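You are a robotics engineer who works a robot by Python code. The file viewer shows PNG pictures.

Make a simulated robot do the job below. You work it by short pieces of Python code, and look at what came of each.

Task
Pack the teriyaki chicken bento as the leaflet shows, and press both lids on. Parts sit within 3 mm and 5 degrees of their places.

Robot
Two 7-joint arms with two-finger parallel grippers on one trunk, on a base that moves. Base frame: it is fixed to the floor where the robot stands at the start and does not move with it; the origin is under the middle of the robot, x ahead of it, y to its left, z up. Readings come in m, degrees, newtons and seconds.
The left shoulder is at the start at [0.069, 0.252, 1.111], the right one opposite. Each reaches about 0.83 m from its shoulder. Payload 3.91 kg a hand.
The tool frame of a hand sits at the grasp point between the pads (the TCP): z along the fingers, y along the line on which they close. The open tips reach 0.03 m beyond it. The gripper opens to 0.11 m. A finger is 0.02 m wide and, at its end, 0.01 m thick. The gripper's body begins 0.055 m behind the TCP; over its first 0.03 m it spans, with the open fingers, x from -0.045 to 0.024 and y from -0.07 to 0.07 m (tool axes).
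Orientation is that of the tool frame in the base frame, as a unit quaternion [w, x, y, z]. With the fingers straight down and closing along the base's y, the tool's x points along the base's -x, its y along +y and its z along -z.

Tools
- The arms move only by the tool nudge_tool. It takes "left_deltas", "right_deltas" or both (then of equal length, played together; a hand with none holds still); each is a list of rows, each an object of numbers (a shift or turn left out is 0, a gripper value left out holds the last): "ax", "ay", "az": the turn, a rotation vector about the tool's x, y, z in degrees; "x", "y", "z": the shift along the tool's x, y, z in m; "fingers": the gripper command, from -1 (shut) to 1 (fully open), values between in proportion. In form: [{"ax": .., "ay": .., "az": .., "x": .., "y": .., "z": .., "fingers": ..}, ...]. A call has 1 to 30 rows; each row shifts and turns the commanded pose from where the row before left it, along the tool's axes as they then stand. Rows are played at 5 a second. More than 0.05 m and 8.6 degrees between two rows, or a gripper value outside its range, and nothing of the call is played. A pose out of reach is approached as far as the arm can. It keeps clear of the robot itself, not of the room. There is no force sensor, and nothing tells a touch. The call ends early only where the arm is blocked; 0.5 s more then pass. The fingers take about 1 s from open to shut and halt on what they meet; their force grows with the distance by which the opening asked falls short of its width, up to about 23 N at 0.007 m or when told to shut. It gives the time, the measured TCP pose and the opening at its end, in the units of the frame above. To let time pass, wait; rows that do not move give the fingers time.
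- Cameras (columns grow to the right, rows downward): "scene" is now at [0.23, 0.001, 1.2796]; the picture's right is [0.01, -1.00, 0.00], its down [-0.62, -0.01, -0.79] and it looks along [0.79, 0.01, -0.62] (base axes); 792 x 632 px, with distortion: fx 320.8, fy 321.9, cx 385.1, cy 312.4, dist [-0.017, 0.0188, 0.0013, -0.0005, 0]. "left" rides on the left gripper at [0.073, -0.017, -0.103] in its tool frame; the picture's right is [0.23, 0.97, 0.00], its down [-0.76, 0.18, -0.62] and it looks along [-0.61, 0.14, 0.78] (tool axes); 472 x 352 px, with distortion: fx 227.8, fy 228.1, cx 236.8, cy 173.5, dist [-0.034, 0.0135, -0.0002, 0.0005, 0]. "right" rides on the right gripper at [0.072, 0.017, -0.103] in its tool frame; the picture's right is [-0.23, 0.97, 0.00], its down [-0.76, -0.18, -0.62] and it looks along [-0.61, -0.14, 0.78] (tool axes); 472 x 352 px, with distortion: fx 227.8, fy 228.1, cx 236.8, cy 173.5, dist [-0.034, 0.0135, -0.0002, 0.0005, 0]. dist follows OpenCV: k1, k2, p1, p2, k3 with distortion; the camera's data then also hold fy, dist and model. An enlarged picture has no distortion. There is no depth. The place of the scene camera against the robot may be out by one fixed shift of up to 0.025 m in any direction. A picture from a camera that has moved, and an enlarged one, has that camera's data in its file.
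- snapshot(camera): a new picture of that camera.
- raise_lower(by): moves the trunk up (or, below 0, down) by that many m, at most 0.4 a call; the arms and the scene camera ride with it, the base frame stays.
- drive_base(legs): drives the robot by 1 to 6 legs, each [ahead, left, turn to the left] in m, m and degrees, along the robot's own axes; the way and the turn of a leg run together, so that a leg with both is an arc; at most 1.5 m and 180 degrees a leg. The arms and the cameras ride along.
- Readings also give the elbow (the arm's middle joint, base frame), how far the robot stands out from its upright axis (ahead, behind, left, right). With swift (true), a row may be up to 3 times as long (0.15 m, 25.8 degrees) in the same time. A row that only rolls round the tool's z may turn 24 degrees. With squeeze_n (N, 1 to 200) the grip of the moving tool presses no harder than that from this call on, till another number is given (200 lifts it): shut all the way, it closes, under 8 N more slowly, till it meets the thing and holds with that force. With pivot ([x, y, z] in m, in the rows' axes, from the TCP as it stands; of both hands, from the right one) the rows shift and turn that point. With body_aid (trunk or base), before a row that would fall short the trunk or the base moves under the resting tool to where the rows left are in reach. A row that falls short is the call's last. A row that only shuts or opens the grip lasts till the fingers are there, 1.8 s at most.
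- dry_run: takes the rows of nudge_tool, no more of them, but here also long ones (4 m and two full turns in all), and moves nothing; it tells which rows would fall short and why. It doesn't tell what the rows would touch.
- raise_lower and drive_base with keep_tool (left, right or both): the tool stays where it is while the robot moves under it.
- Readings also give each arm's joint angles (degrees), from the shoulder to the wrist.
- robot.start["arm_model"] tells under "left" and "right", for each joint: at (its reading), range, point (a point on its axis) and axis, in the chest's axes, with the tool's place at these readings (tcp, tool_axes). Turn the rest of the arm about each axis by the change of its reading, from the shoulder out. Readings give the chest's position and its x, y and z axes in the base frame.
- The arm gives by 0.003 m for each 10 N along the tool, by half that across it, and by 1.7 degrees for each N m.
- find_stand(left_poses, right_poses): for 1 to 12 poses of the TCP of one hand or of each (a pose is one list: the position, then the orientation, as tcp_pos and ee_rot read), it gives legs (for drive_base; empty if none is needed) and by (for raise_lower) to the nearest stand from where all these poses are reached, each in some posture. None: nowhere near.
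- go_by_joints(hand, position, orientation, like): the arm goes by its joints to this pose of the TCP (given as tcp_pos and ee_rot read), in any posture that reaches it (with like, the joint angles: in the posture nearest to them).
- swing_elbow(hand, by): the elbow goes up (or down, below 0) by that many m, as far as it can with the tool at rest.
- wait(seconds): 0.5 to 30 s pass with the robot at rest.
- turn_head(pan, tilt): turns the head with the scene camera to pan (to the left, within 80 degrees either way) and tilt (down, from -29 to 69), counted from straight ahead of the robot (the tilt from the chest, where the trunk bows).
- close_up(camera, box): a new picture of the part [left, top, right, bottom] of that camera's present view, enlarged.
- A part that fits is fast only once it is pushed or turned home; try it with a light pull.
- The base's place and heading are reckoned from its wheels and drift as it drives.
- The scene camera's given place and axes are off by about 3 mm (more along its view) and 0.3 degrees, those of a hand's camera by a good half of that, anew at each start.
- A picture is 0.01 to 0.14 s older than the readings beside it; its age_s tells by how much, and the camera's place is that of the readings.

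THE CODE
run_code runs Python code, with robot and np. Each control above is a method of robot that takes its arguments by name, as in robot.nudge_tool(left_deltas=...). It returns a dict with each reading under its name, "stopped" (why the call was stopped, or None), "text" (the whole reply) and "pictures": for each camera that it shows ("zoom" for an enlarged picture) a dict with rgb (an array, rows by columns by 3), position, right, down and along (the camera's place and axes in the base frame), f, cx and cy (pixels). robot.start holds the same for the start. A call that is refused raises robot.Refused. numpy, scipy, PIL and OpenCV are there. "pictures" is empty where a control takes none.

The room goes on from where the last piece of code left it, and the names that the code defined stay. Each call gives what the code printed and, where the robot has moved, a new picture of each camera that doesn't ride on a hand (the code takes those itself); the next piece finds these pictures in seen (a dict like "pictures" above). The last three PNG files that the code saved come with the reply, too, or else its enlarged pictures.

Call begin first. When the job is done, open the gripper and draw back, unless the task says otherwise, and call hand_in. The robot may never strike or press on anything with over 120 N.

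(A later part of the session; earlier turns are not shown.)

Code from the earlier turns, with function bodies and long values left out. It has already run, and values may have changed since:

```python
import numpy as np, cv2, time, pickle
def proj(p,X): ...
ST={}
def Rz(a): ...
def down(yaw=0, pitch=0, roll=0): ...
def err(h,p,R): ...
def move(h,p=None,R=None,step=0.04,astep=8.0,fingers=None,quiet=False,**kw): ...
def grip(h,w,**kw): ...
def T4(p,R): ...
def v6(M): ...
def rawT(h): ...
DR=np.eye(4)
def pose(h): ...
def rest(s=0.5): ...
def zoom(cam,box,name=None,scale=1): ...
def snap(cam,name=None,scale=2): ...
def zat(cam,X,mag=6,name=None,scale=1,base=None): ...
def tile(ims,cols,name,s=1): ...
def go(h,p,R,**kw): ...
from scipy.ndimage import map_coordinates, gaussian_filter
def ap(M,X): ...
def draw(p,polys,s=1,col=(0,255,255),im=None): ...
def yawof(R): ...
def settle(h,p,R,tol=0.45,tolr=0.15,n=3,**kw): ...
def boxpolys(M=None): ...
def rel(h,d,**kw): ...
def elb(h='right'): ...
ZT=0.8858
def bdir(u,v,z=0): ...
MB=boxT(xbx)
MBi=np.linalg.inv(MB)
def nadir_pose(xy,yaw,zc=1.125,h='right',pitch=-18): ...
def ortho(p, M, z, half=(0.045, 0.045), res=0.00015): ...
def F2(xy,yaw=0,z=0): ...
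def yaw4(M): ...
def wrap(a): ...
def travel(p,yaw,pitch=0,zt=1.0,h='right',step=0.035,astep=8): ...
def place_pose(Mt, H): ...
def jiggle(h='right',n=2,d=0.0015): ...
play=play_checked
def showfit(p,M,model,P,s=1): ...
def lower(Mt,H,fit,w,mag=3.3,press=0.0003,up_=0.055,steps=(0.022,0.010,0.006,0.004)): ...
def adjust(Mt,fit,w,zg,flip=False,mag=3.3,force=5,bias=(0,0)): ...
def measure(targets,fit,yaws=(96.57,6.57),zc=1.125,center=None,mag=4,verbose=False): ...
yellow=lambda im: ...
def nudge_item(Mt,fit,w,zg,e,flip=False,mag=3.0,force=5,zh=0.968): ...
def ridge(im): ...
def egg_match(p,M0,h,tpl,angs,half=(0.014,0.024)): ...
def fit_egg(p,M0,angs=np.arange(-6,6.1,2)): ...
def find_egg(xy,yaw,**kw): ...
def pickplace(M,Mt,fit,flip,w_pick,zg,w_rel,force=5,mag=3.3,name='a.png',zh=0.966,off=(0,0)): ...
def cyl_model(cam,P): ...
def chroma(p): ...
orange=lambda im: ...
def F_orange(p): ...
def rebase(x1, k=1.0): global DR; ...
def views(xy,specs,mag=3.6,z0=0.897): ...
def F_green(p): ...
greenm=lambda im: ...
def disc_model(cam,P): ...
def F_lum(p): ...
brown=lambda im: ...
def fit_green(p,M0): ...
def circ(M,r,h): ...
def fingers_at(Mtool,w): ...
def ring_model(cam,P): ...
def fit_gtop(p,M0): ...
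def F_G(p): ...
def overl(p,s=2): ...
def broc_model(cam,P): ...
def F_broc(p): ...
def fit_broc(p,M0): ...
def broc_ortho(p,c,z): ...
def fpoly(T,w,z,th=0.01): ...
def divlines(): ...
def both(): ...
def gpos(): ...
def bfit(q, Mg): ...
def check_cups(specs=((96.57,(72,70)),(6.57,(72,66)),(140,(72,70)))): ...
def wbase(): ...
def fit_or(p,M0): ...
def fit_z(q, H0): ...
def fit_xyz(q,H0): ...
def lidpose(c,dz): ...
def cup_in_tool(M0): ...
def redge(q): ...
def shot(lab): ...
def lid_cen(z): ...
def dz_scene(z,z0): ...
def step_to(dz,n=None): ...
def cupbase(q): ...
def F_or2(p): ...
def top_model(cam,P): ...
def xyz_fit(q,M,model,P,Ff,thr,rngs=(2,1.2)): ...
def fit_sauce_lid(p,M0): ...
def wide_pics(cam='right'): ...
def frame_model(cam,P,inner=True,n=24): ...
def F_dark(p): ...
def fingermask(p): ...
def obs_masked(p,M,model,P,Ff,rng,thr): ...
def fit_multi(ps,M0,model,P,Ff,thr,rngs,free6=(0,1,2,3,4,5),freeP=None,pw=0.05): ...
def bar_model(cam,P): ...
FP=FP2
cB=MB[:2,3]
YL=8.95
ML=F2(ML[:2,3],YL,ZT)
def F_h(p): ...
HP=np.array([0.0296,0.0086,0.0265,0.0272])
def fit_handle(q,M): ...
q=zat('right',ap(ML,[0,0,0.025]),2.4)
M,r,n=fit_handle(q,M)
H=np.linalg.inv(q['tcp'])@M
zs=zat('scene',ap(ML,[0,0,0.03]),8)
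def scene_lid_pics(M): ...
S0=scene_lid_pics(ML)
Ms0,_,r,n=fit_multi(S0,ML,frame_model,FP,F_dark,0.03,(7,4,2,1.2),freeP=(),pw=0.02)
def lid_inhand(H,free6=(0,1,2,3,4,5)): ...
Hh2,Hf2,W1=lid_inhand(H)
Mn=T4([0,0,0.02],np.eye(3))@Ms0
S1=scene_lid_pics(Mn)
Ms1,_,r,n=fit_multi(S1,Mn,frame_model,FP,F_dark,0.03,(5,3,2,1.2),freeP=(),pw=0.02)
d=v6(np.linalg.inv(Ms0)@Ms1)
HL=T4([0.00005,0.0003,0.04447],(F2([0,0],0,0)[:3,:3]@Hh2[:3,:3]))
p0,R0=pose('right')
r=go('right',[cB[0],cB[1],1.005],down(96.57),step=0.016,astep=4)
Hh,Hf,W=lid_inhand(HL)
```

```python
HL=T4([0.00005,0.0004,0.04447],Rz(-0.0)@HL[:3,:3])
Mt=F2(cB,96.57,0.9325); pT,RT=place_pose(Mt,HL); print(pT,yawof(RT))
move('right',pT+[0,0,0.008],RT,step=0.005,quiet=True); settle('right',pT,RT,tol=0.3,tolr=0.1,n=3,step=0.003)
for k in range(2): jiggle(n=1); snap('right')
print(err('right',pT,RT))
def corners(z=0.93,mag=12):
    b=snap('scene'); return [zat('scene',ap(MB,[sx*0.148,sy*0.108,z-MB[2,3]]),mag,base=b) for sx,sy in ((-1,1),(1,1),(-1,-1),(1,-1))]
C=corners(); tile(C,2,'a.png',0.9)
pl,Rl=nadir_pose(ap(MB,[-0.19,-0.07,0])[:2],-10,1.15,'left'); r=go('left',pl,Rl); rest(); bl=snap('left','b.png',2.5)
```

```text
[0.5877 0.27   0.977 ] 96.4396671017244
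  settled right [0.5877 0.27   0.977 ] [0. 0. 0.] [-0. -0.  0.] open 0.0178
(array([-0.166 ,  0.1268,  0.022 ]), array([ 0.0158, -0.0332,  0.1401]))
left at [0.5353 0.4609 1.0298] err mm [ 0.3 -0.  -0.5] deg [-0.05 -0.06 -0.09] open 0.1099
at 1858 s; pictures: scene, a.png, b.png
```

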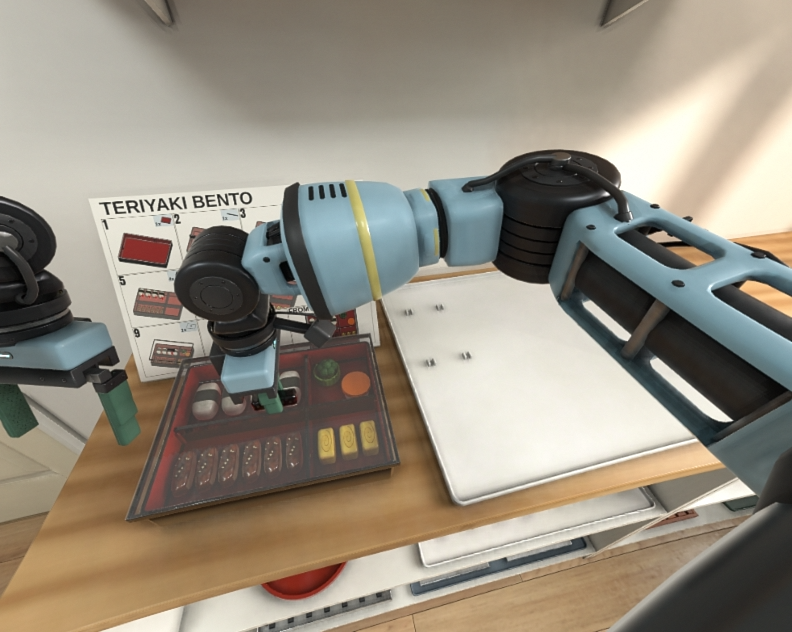

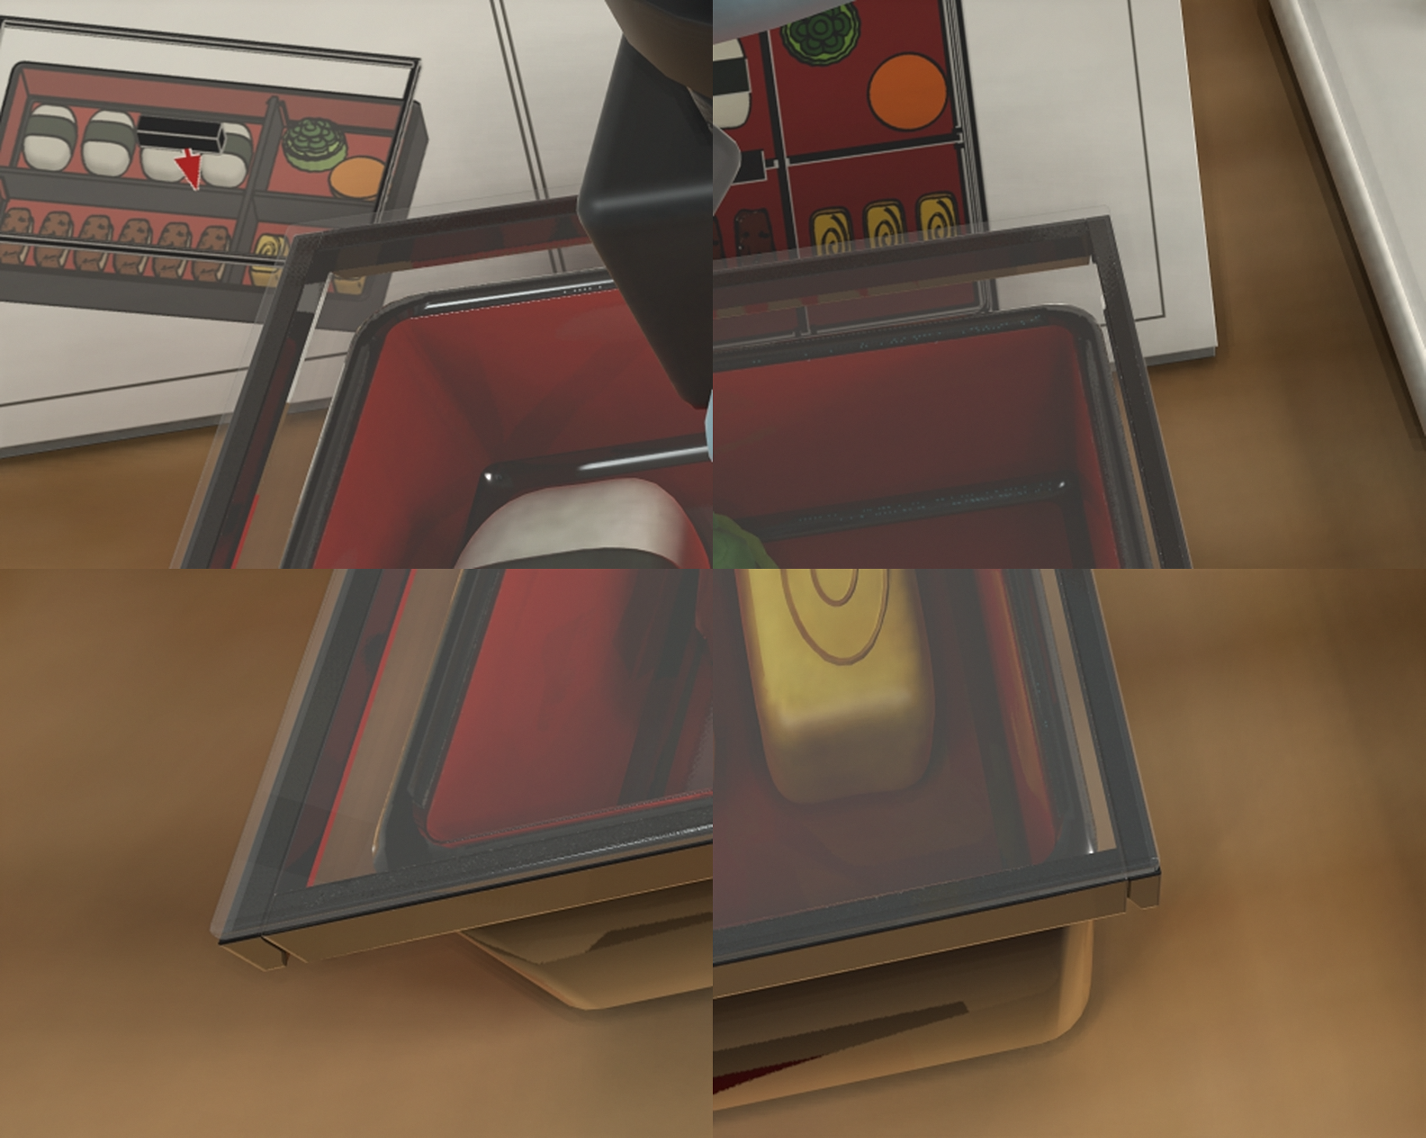

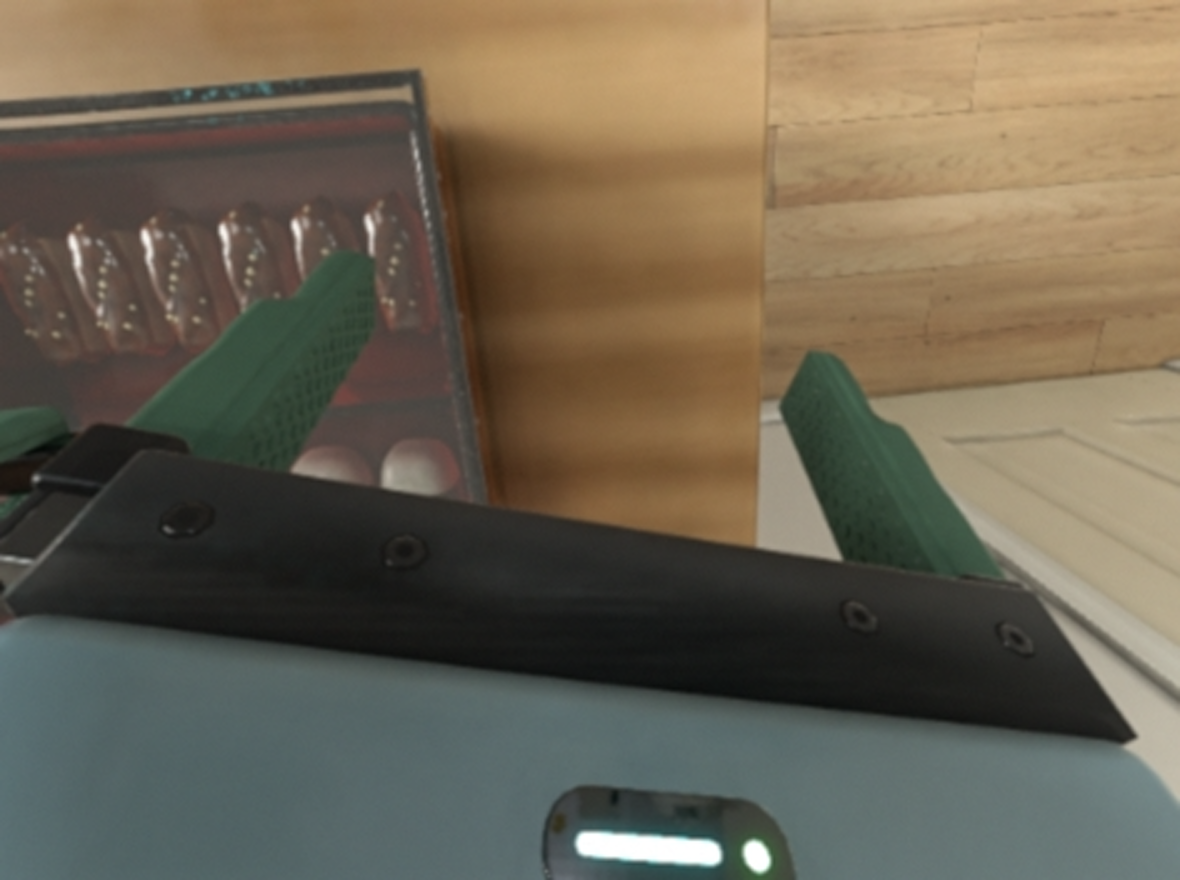

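```python
def left_over(u,v,yaw=-10,zc=1.15):
    pl,Rl=nadir_pose(ap(MB,[u/1000,v/1000,0])[:2],yaw,zc,'left'); r=go('left',pl,Rl,quiet=True); assert r is not None; rest(); jiggle('left',2); return snap('left')
bl=left_over(-152,-110,-5)
def lidT(): return T4(*pose('right'))@HL
def lid_polys(M): return [ap(M,np.array([[a,b,z],[-a,b,z],[-a,-b,z],[a,-b,z],[a,b,z]])) for a,b,z in ((0.1549,0.11465,0.008),(0.1524,0.11215,0.0))]
def dens(P,n=20): return np.concatenate([np.linspace(a,b,n) for a,b in zip(P[:-1],P[1:])])
q=zat('left',ap(MB,[-0.143,-0.103,0.93-MB[2,3]]),6,base=bl)
im=ortho(q,F2(ap(MB,[-0.147,-0.107,0])[:2],yaw4(MB)),0.93,(0.016,0.016),0.00005)
for k in range(-15,16):
    c0=(im.shape[0]-1)/2; x=int(c0+k*20); cv2.line(im,(x,0),(x,8 if k%5 else 20),(0,255,255),1); cv2.line(im,(0,x),(8 if k%5 else 20,x),(0,255,255),1)
tile([im,draw(q,[dens(P) for P in lid_polys(lidT())]+boxpolys()[:1],1.8)],2,'a.png',0.92)
```

```text
at 1861 s; pictures: scene, a.png
```

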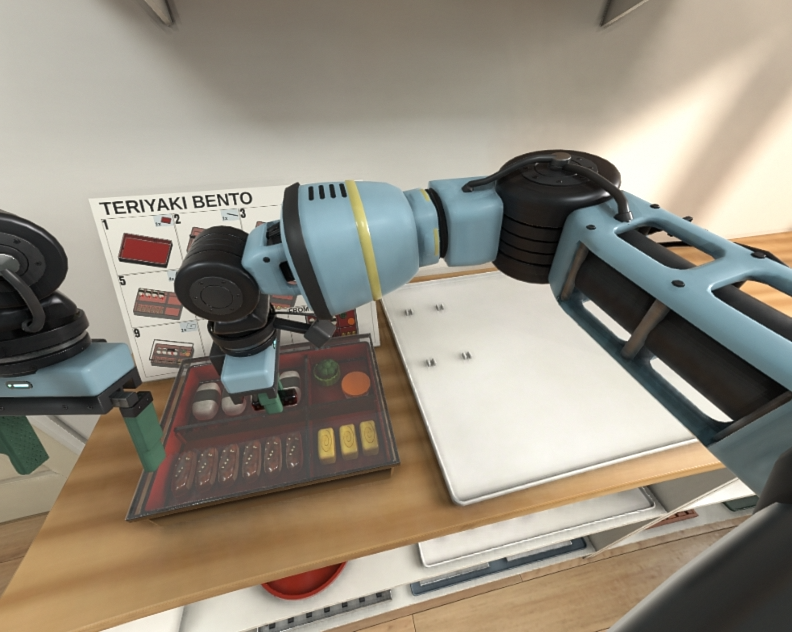

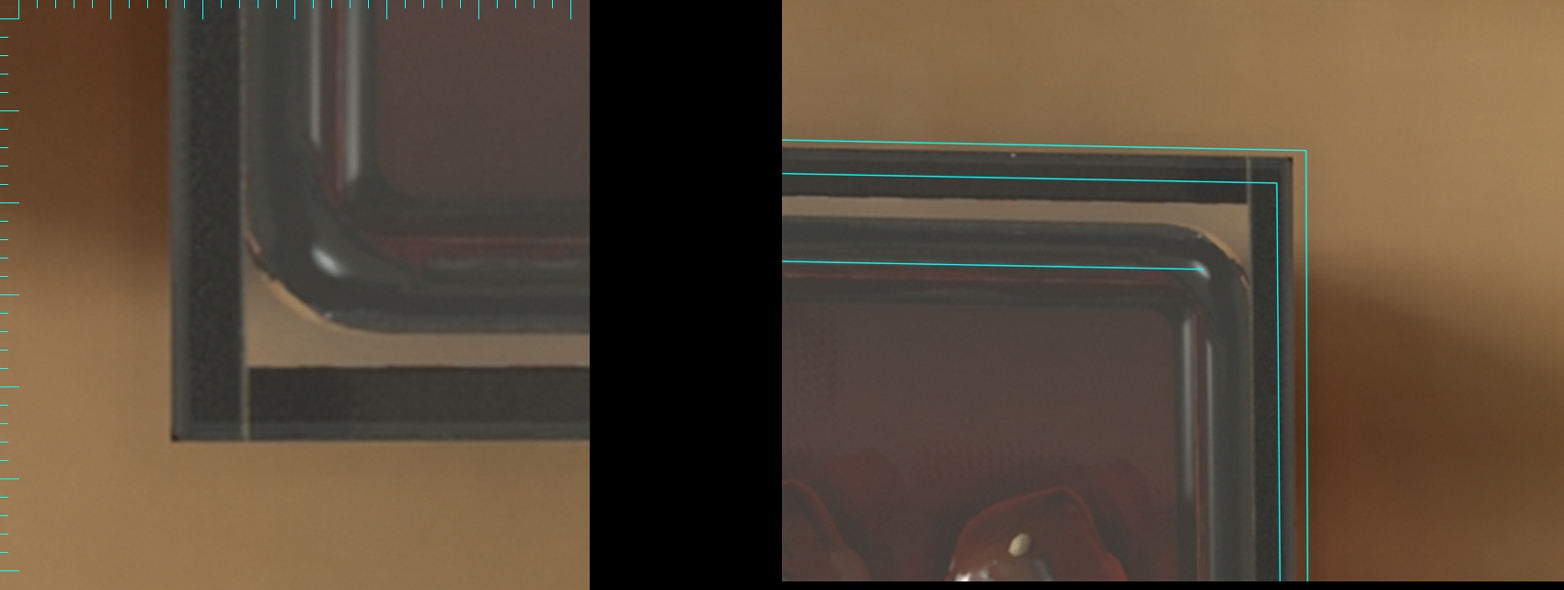

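```python
def gap_shots(bl,pts,z=0.93):
    ims=[]
    print('cam',np.round(ap(MBi,bl['position'])*1000,1))
    for u,v in pts:
        X=ap(MB,[u/1000,v/1000,z-MB[2,3]]); q=zat('left',X,6,base=bl)
        im=ortho(q,F2(X[:2],yaw4(MB)),z,(0.010,0.010),0.00005); c0=(im.shape[0]-1)/2
        for k in range(-10,11):
            x=int(c0+k*20); cv2.line(im,(x,0),(x,8 if k%5 else 20),(0,255,255),1); cv2.line(im,(0,x),(8 if k%5 else 20,x),(0,255,255),1)
        cv2.putText(im,f'{u},{v}',(250,390),0,0.7,(255,255,0),2); ims.append(im)
    return ims
bl=snap('left','b.png',2)
PTS=[(-130,-109),(-70,-109),(-10,-109),(40,-109),(-149,-90),(-149,-40),(-149,10),(-149,50)]
tile(gap_shots(bl,PTS),4,'a.png',0.98)
```

```text
cam [-151.1 -108.7 1150.2]
at 1861 s; pictures: b.png, a.png
```

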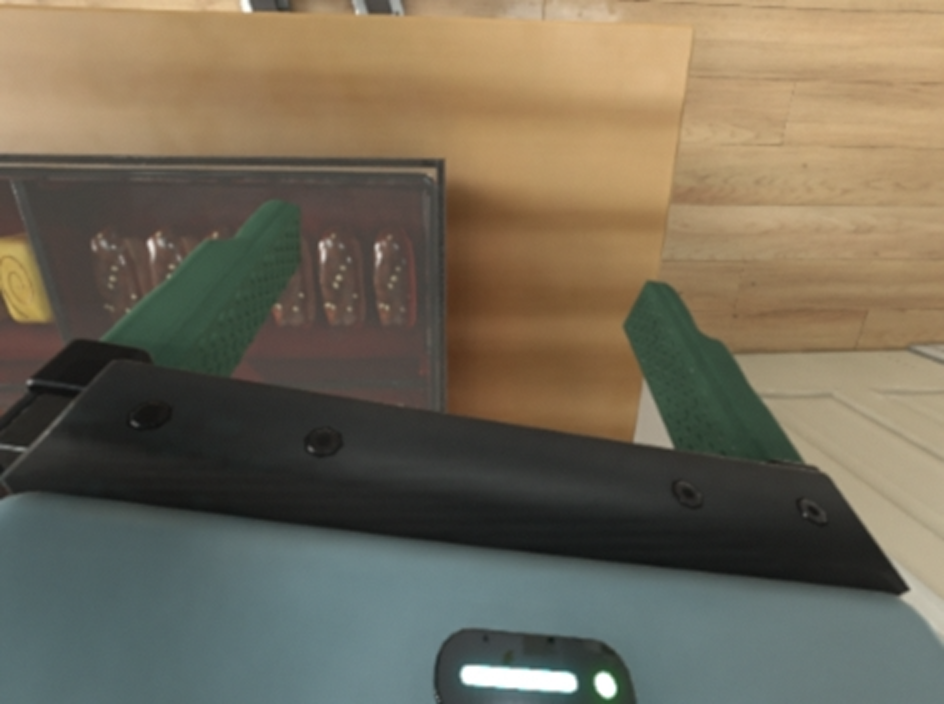

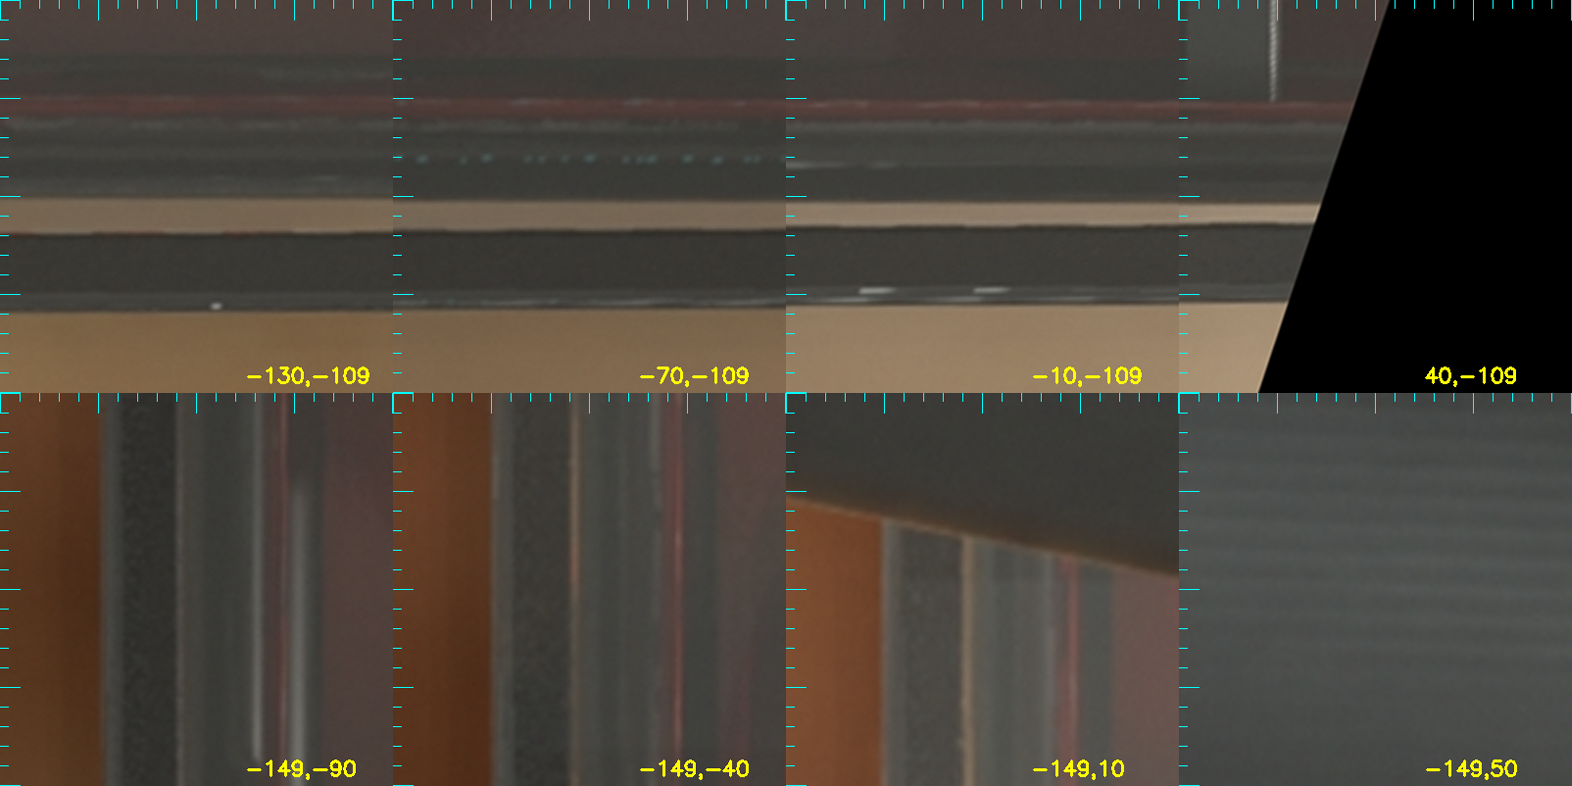

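```python
def lid_adjust(du,dv,dz,dyaw):
    p,R=pose('right'); d=R.T@(bdir(du,dv)+[0,0,dz/1000]); n=max(1,int(np.linalg.norm(d)/0.001+0.5))
    return play('right',[dict(x=d[0]/n,y=d[1]/n,z=d[2]/n,az=-dyaw/n)]*n)
lid_adjust(-0.9,-0.25,-2.0,-0.26); rest(0.8); bl=snap('left')
PTS=[(-130,-109),(-70,-109),(20,-109),(-149,-90),(-149,-40),(-149,5)]
tile(gap_shots(bl,PTS),3,'a.png',1.0); print(lidT()[2,3])
```

```text
cam [-151.1 -108.7 1150.2]
0.9305215907108052
at 1863 s; pictures: scene, a.png
```

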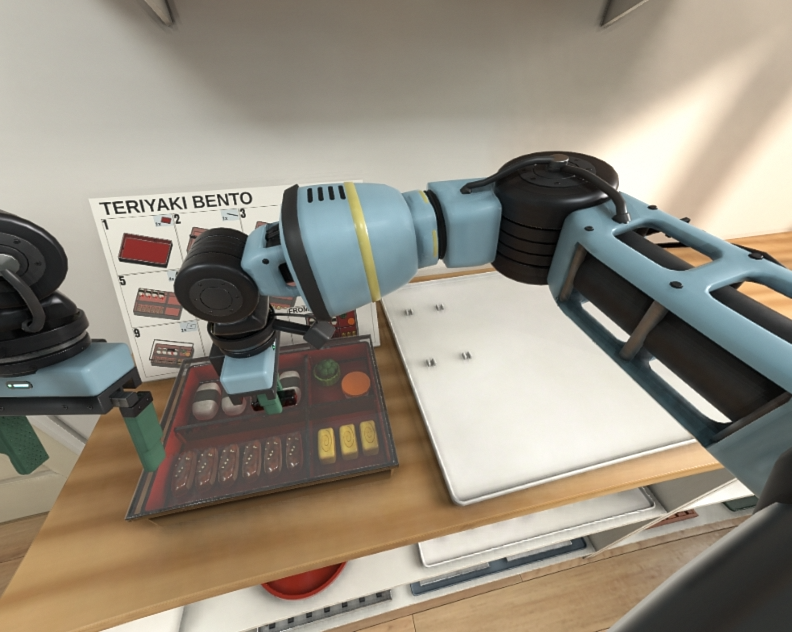

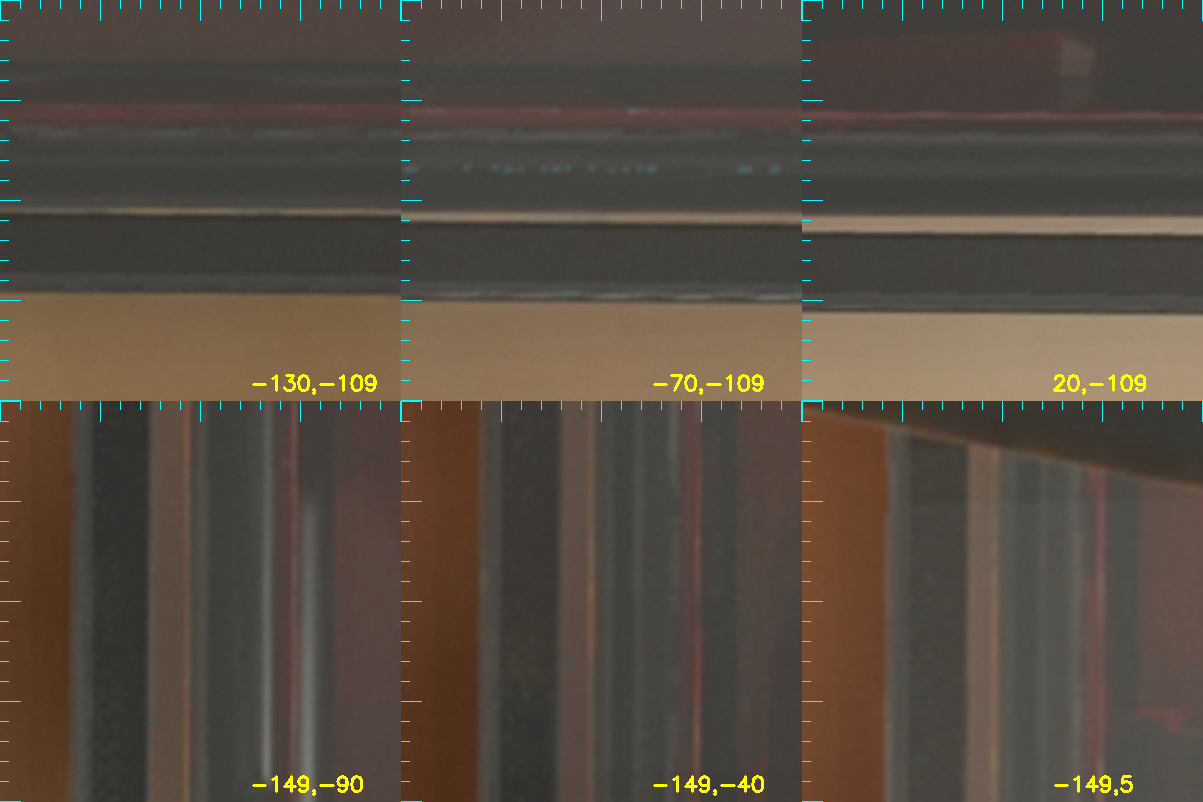

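```python
def gaps(verbose=True,z=0.93):
    bl=snap('left'); res=[]
    for u,v in ((-130,-109),(-70,-109),(15,-109),(-149,-90),(-149,-45),(-149,0)):
        X=ap(MB,[u/1000,v/1000,z-MB[2,3]]); q=zat('left',X,6,base=bl)
        im=ortho(q,F2(X[:2],yaw4(MB)),z,(0.010,0.010),0.00005).astype(float); f=im[...,0]+0.3*im[...,1]-1.2*im[...,2]
        pr=f[:,120:280].mean(1)[::-1] if v==-109 else f[120:280].mean(0)     # from outside inward
        lo=np.median(pr[130:150]); out=np.median(pr[10:40]); k=np.argmax(pr<(lo+out)/2)  # outer edge of the skirt
        seg=pr[k+60:k+140]; base=np.median(pr[k+25:k+60]); top=seg.max(); w=(seg>(base+top)/2); i0=np.argmax(w); i1=len(w)-np.argmax(w[::-1])
        res.append((60+i1)/20-4.0 if top-base>6 else 0.0)
    res=np.array(res); A=np.array([[0,-1,130],[0,-1,70],[0,-1,-15],[-1,0,-90],[-1,0,-45],[-1,0,0]],float)
    x=np.linalg.lstsq(A,res-1.4,rcond=None)[0]; x[2]=np.degrees(x[2])
    if verbose: print('gaps',np.round(res,2),'lid off du,dv,dyaw',np.round(x,2),'z',round(lidT()[2,3],4))
    return x
x=gaps()
for it in range(3):
    if abs(x[0])<0.35 and abs(x[1])<0.3 and abs(x[2])<0.1: break
    lid_adjust(-x[0]*0.7,-x[1]*0.7,0,-x[2]*0.55); rest(0.6); x=gaps()
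tile(gap_shots(snap('left'),PTS),3,'a.png',0.8)
```

```text
gaps [0.45 0.55 0.9  2.1  1.85 1.75] lid off du,dv,dyaw [-0.35  0.56 -0.19] z 0.9305
gaps [0.4  0.5  0.85 2.05 1.85 1.65] lid off du,dv,dyaw [-0.29  0.6  -0.2 ] z 0.9305
gaps [1.25 1.5  1.9  1.1  0.95 0.85] lid off du,dv,dyaw [ 0.61 -0.4  -0.23] z 0.9306
gaps [2.25 1.9  1.55 1.45 1.65 1.85] lid off du,dv,dyaw [-0.46 -0.21  0.27] z 0.9305
cam [-151.2 -108.6 1150.2]
at 1865 s; pictures: scene, a.png
```

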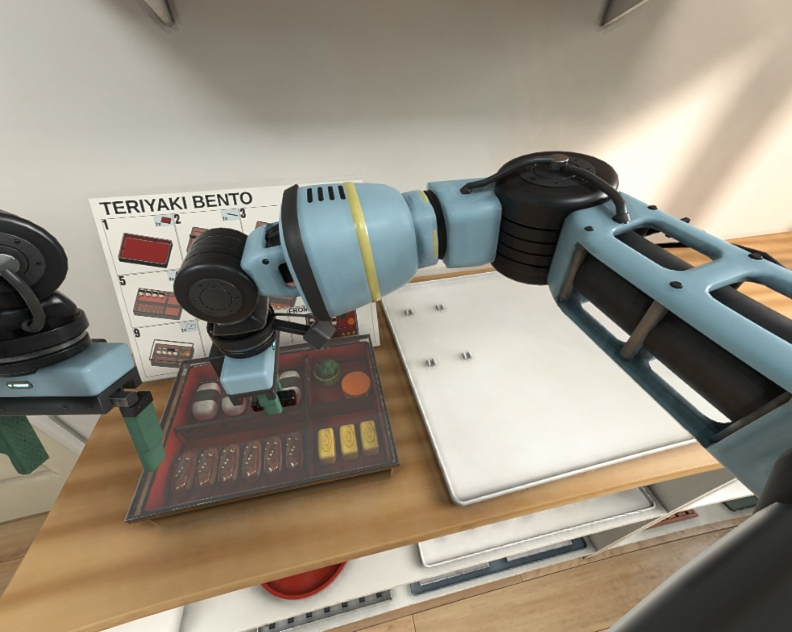

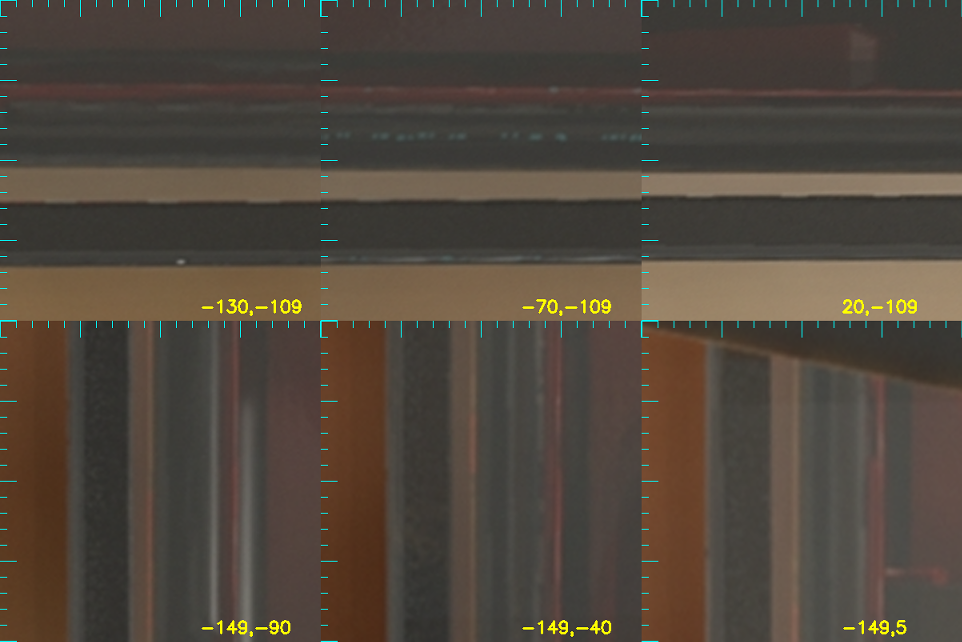

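```python
def corner_pics(mag=14):
    b=snap('scene'); 
    global CBX
    if 'CBX' not in globals():
        CBX=[]
        for sx,sy in ((-1,1),(1,1),(-1,-1),(1,-1)):
            u=proj(b,ap(MB,[sx*0.150,sy*0.110,0.927-MB[2,3]])); w,h=792/mag/2,632/mag/2; CBX.append([u[0]-w,u[1]-h,u[0]+w,u[1]+h])
    return [zoom('scene',bx_) for bx_ in CBX]
CP=[corner_pics()]; zc_=2.0
for k in range(3):
    lid_adjust(0,0,-1.5,0); zc_-=1.5; rest(0.6); print(zc_,end=' '); x=gaps(); CP.append(corner_pics())
tile(CP[0]+CP[-2]+CP[-1],4,'a.png',0.5)
```

```text
0.5 gaps [2.05 1.7  1.35 1.35 1.6  1.8 ] lid off du,dv,dyaw [-0.4  -0.    0.28] z 0.9289
-1.0 gaps [1.9  1.55 1.25 1.4  1.65 1.85] lid off du,dv,dyaw [-0.44  0.12  0.26] z 0.9274
-2.5 gaps [1.15 1.05 0.9  1.2  1.25 1.4 ] lid off du,dv,dyaw [0.03 0.48 0.11] z 0.9259
at 1869 s; pictures: scene, a.png
```

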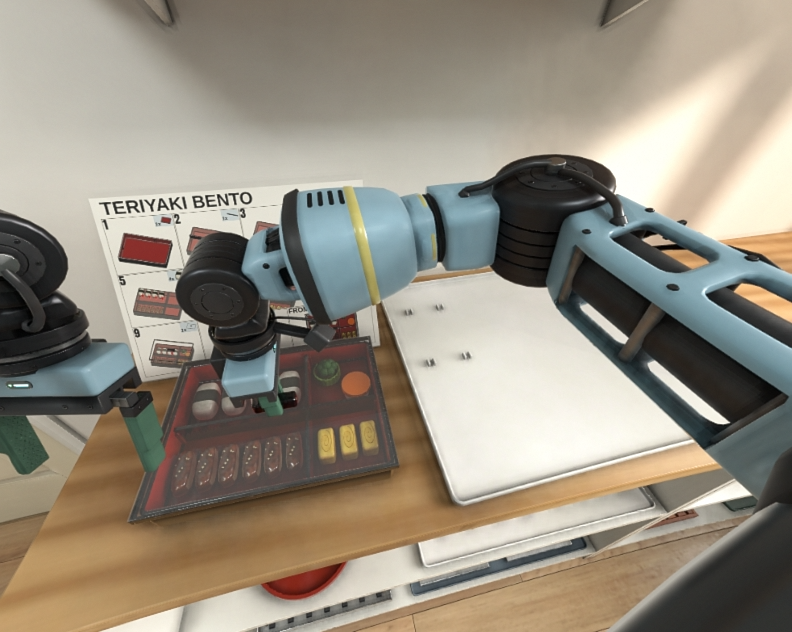

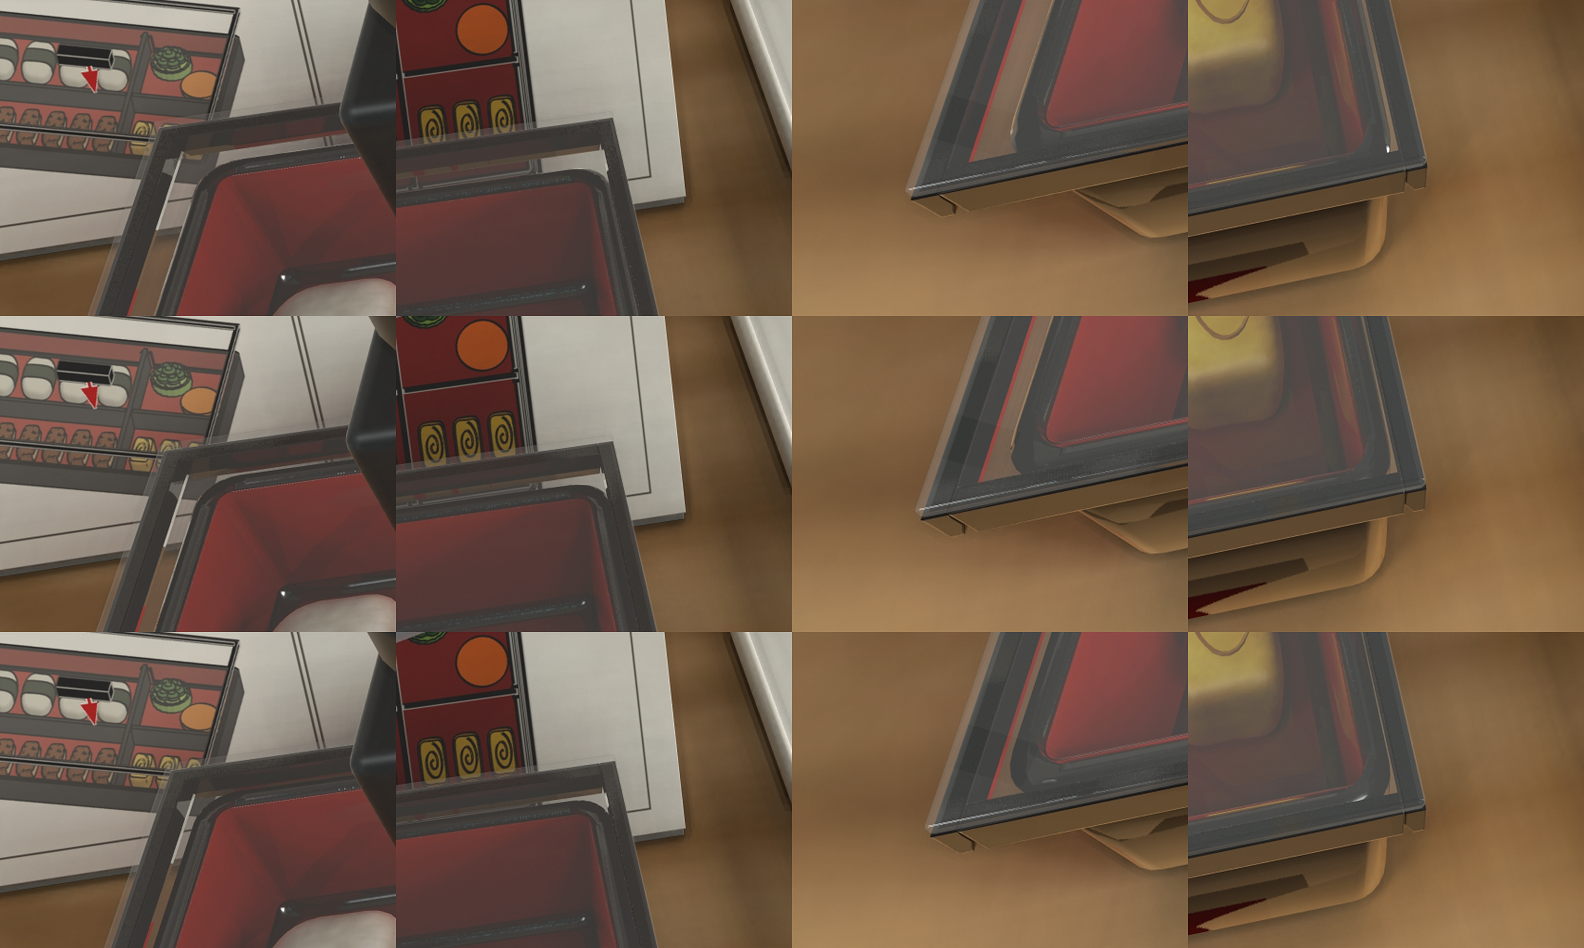

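```python
TP=[(338,282),(435,262),(282,395),(472,362)]   # lid corner pixels in the last corner pictures
REF=CP[-1]; zref=zc_
def track(C):
    out=[]
    for i,(r0,c1,(sx,sy)) in enumerate(zip(REF,C,((-1,1),(1,1),(-1,-1),(1,-1)))):
        x,y=TP[i]; hw=22; g=lambda p:cv2.GaussianBlur(p['rgb'],(0,0),1).astype(np.float32)
        t=g(r0)[y-hw:y+hw,x-hw:x+hw]; S=80; im=g(c1)[y-hw-S:y+hw+S,x-hw-S:x+hw+S]; m=cv2.matchTemplate(im,t,cv2.TM_SQDIFF); j,k=np.unravel_index(m.argmin(),m.shape)
        d=np.array([k-S,j-S],float); X=ap(MB,[sx*.155,sy*.115,0.93-MB[2,3]]); e=proj(c1,X+[0,0,.001])-proj(c1,X); out.append(zref+d@e/(e@e))
    return np.round(out,1)
print([track(c) for c in CP])
def down_to(z,show=True):
    global zc_
    lid_adjust(0,0,z-zc_,0); zc_=z; rest(0.6); CP.append(corner_pics()); t=track(CP[-1]); print('cmd',z,'corners',t,'raw',round(((DR@rawT('right')@HL)[2,3]-0.9285)*1000,1),'open',ST['right_opening']); return t
for z in (-4,-5.5,-7,-8.5,-10):
    t=down_to(z); x=gaps()
    if np.mean(t)-z>1.6: break
tile(CP[-1],2,'a.png',0.9)
```

```text
[array([0.5, 1.7, 2.5, 2. ]), array([-0.4, -0.3,  0.7,  0.1]), array([-1. , -1. , -0.4, -0.6]), array([-2.5, -2.5, -2.5, -2.5])]
cmd -4 corners [-3.3 -4.4 -4.  -6.3] raw -5.9 open 0.0178
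gaps [1.2  1.15 1.2  1.2  1.2  1.1 ] lid off du,dv,dyaw [ 0.25  0.2  -0.02] z 0.9243
cmd -5.5 corners [-4.  -6.  -4.9 -6.5] raw -6.2 open 0.0178
gaps [1.15 1.15 1.05 0.95 1.05 1.05] lid off du,dv,dyaw [0.35 0.33 0.05] z 0.9228
cmd -7 corners [-4.7 -7.3 -6.3 -8.9] raw -6.2 open 0.0178
gaps [1.15 1.15 1.1  1.05 1.15 1.1 ] lid off du,dv,dyaw [0.28 0.29 0.02] z 0.9213
cmd -8.5 corners [-2.6 -9.1 -6.6 -9.1] raw -8.3 open 0.0178
gaps [1.1  1.1  1.05 1.1  1.05 1.  ] lid off du,dv,dyaw [ 0.35  0.31 -0.  ] z 0.9199
at 1873 s; pictures: scene, a.png
```

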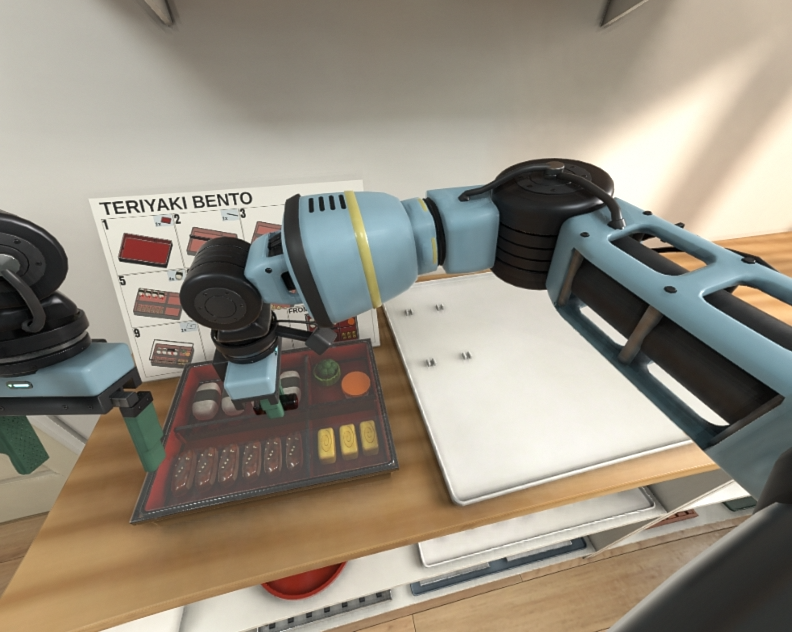

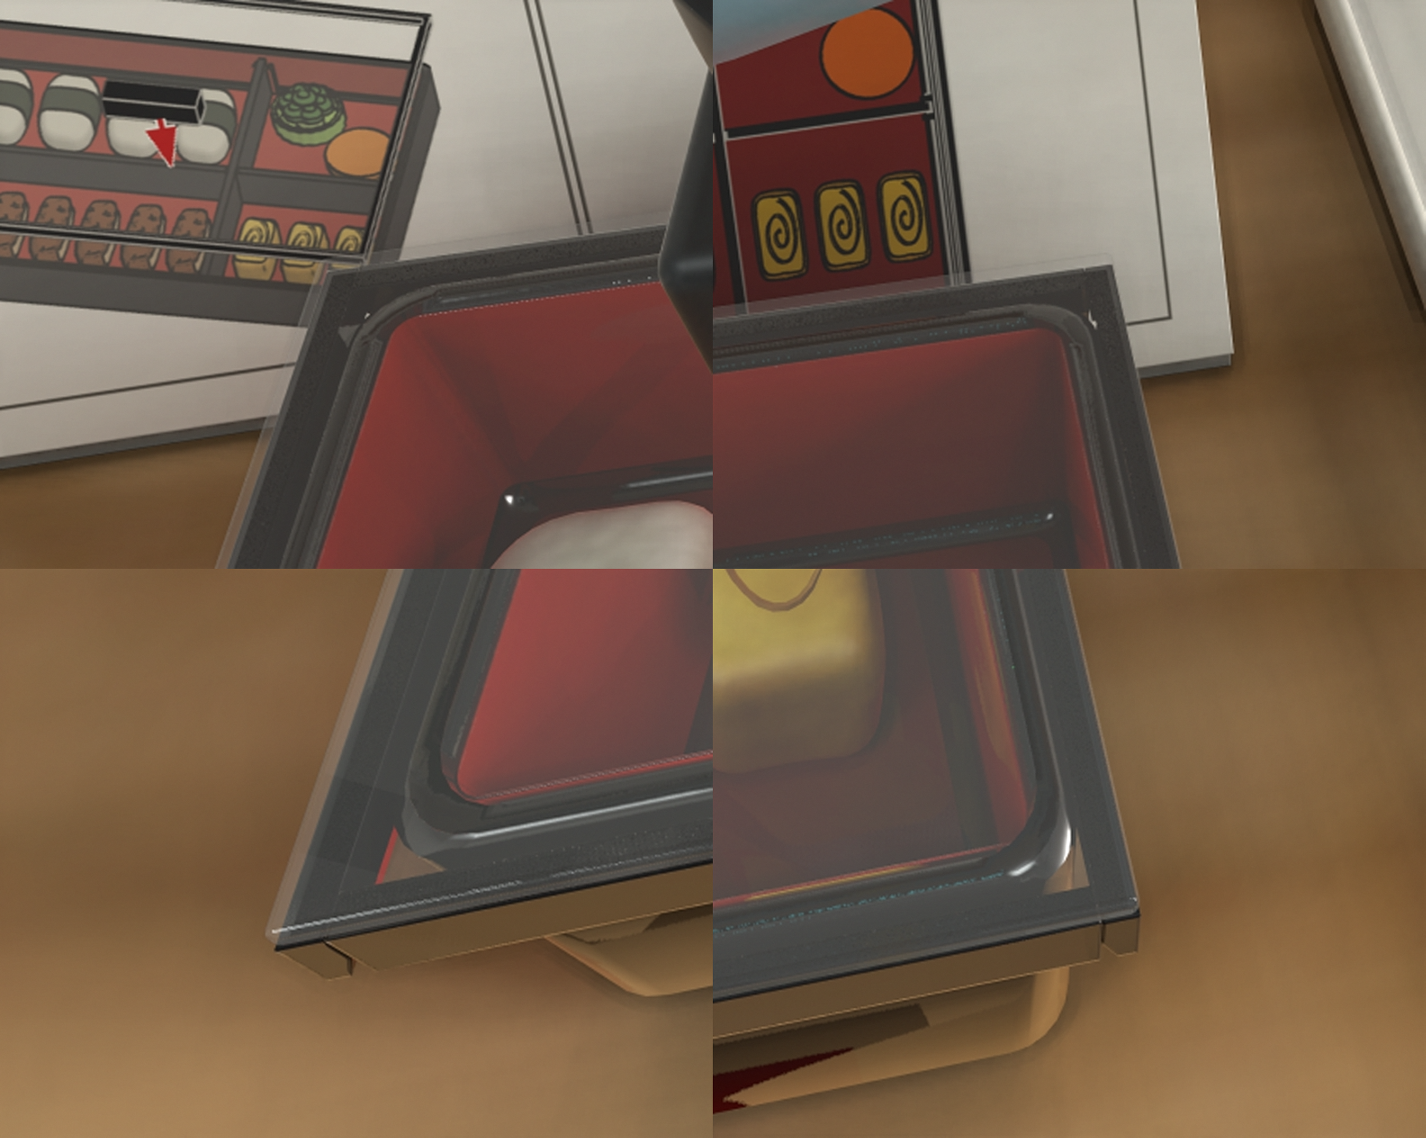

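```python
for z in (-10,-12,-14.5,-17,-19.5):
    t=down_to(z)
x=gaps(); rest(1.0)
q=zoom('right',[150,40,330,174]); tile(CP[-1]+[cv2.resize(q['rgb'],(792,590))],3,'a.png',0.66)
```

```text
cmd -10 corners [-9.2 -8.9 -6.6 -8.9] raw -8.3 open 0.0178
cmd -12 corners [-2.5 -8.9 -6.5 -8.5] raw -8.3 open 0.0178
cmd -14.5 corners [-9.1 -8.9 -6.4 -8.5] raw -8.3 open 0.0178
cmd -17 corners [-9.  -8.9 -6.3 -8.1] raw -8.4 open 0.0178
cmd -19.5 corners [-2.4 -8.7 -6.2 -7.3] raw -8.4 open 0.0178
gaps [1.   0.95 0.95 1.   1.05 1.  ] lid off du,dv,dyaw [0.37 0.45 0.01] z 0.9089
  (pose jump 11.9 mm)
at 1880 s; pictures: scene, a.png
```

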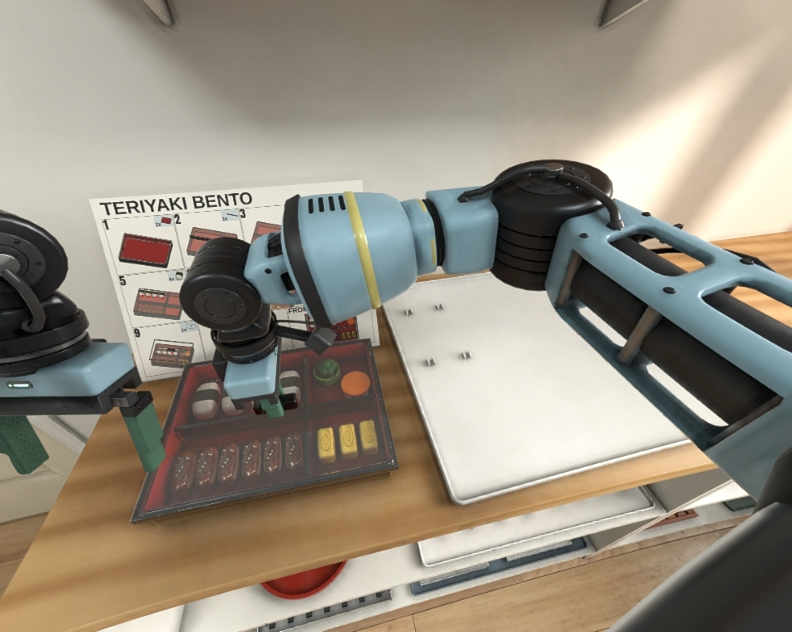

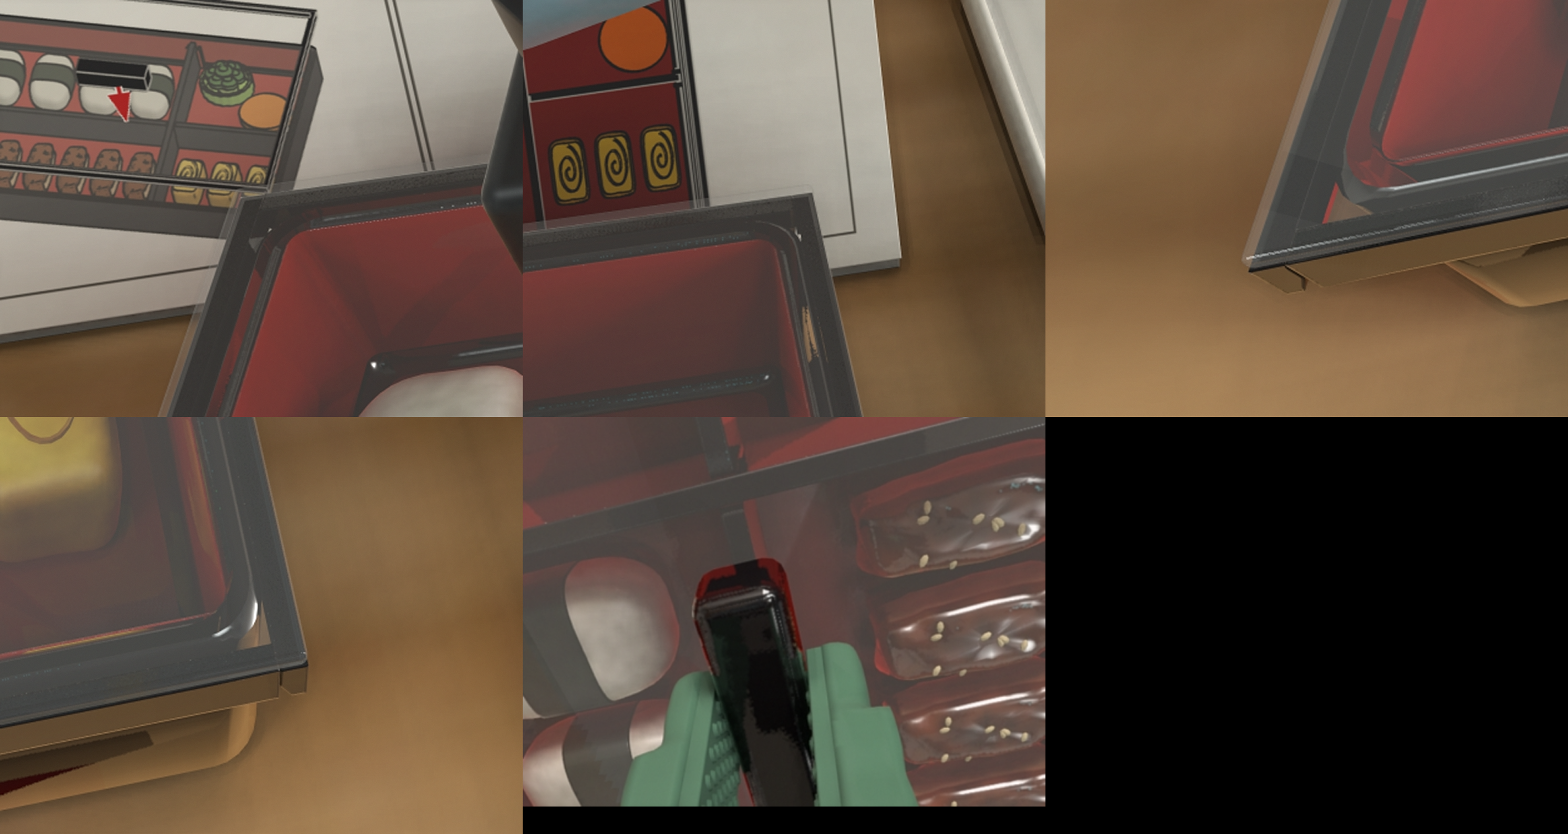

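```python
def zrows(dz):   # dz in mm, up positive, along the tool
    n=max(1,int(abs(dz)/1.5+0.5)); return play('right',[dict(z=-dz/1000/n)]*n)
def goz(z):
    global zc_
    zrows(z-zc_); zc_=z; rest(0.8); CP.append(corner_pics()); return CP[-1]
def shift(a,b,x,y,hw=24,S=40):
    g=lambda p:cv2.GaussianBlur(p['rgb'],(0,0),1).astype(np.float32); t=g(a)[y-hw:y+hw,x-hw:x+hw]; im=g(b)[y-hw-S:y+hw+S,x-hw-S:x+hw+S]
    m=cv2.matchTemplate(im,t,cv2.TM_SQDIFF); j,k=np.unravel_index(m.argmin(),m.shape); return (k-S,j-S)
FE={'lid FR':(1,440,300),'box FR':(1,372,572),'leaflet':(1,572,398),'lid NL':(2,312,412),'box NL':(2,715,468),'lid NR':(3,468,385),'box NR':(3,365,510)}
def rep(C0,C1): print('  ',{k:tuple(int(v) for v in shift(C0[i],C1[i],x,y,S=min(40,631-y-25,791-x-25))) for k,(i,x,y) in FE.items()})
N0=goz(-9.0)
for z in (-7.5,-6.0):
    C1=goz(z); print('cmd',z,'raw',round(((DR@rawT('right')@HL)[2,3]-0.9285)*1000,1)); rep(N0,C1)
tile([N0[1],N0[2],N0[3],C1[1],C1[2],C1[3]],3,'a.png',0.66)
```

```text
(pose jump 10.4 mm)
cmd -7.5 raw -8.2
   {'lid FR': (0, 0), 'box FR': (0, 0), 'leaflet': (0, 0), 'lid NL': (-1, 1), 'box NL': (0, 1), 'lid NR': (0, 1), 'box NR': (0, 1)}
cmd -6.0 raw -8.2
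   {'lid FR': (1, 1), 'box FR': (1, 1), 'leaflet': (1, 0), 'lid NL': (-2, 4), 'box NL': (-1, 4), 'lid NR': (2, 3), 'box NR': (1, 3)}
at 1885 s; pictures: scene, a.png
```

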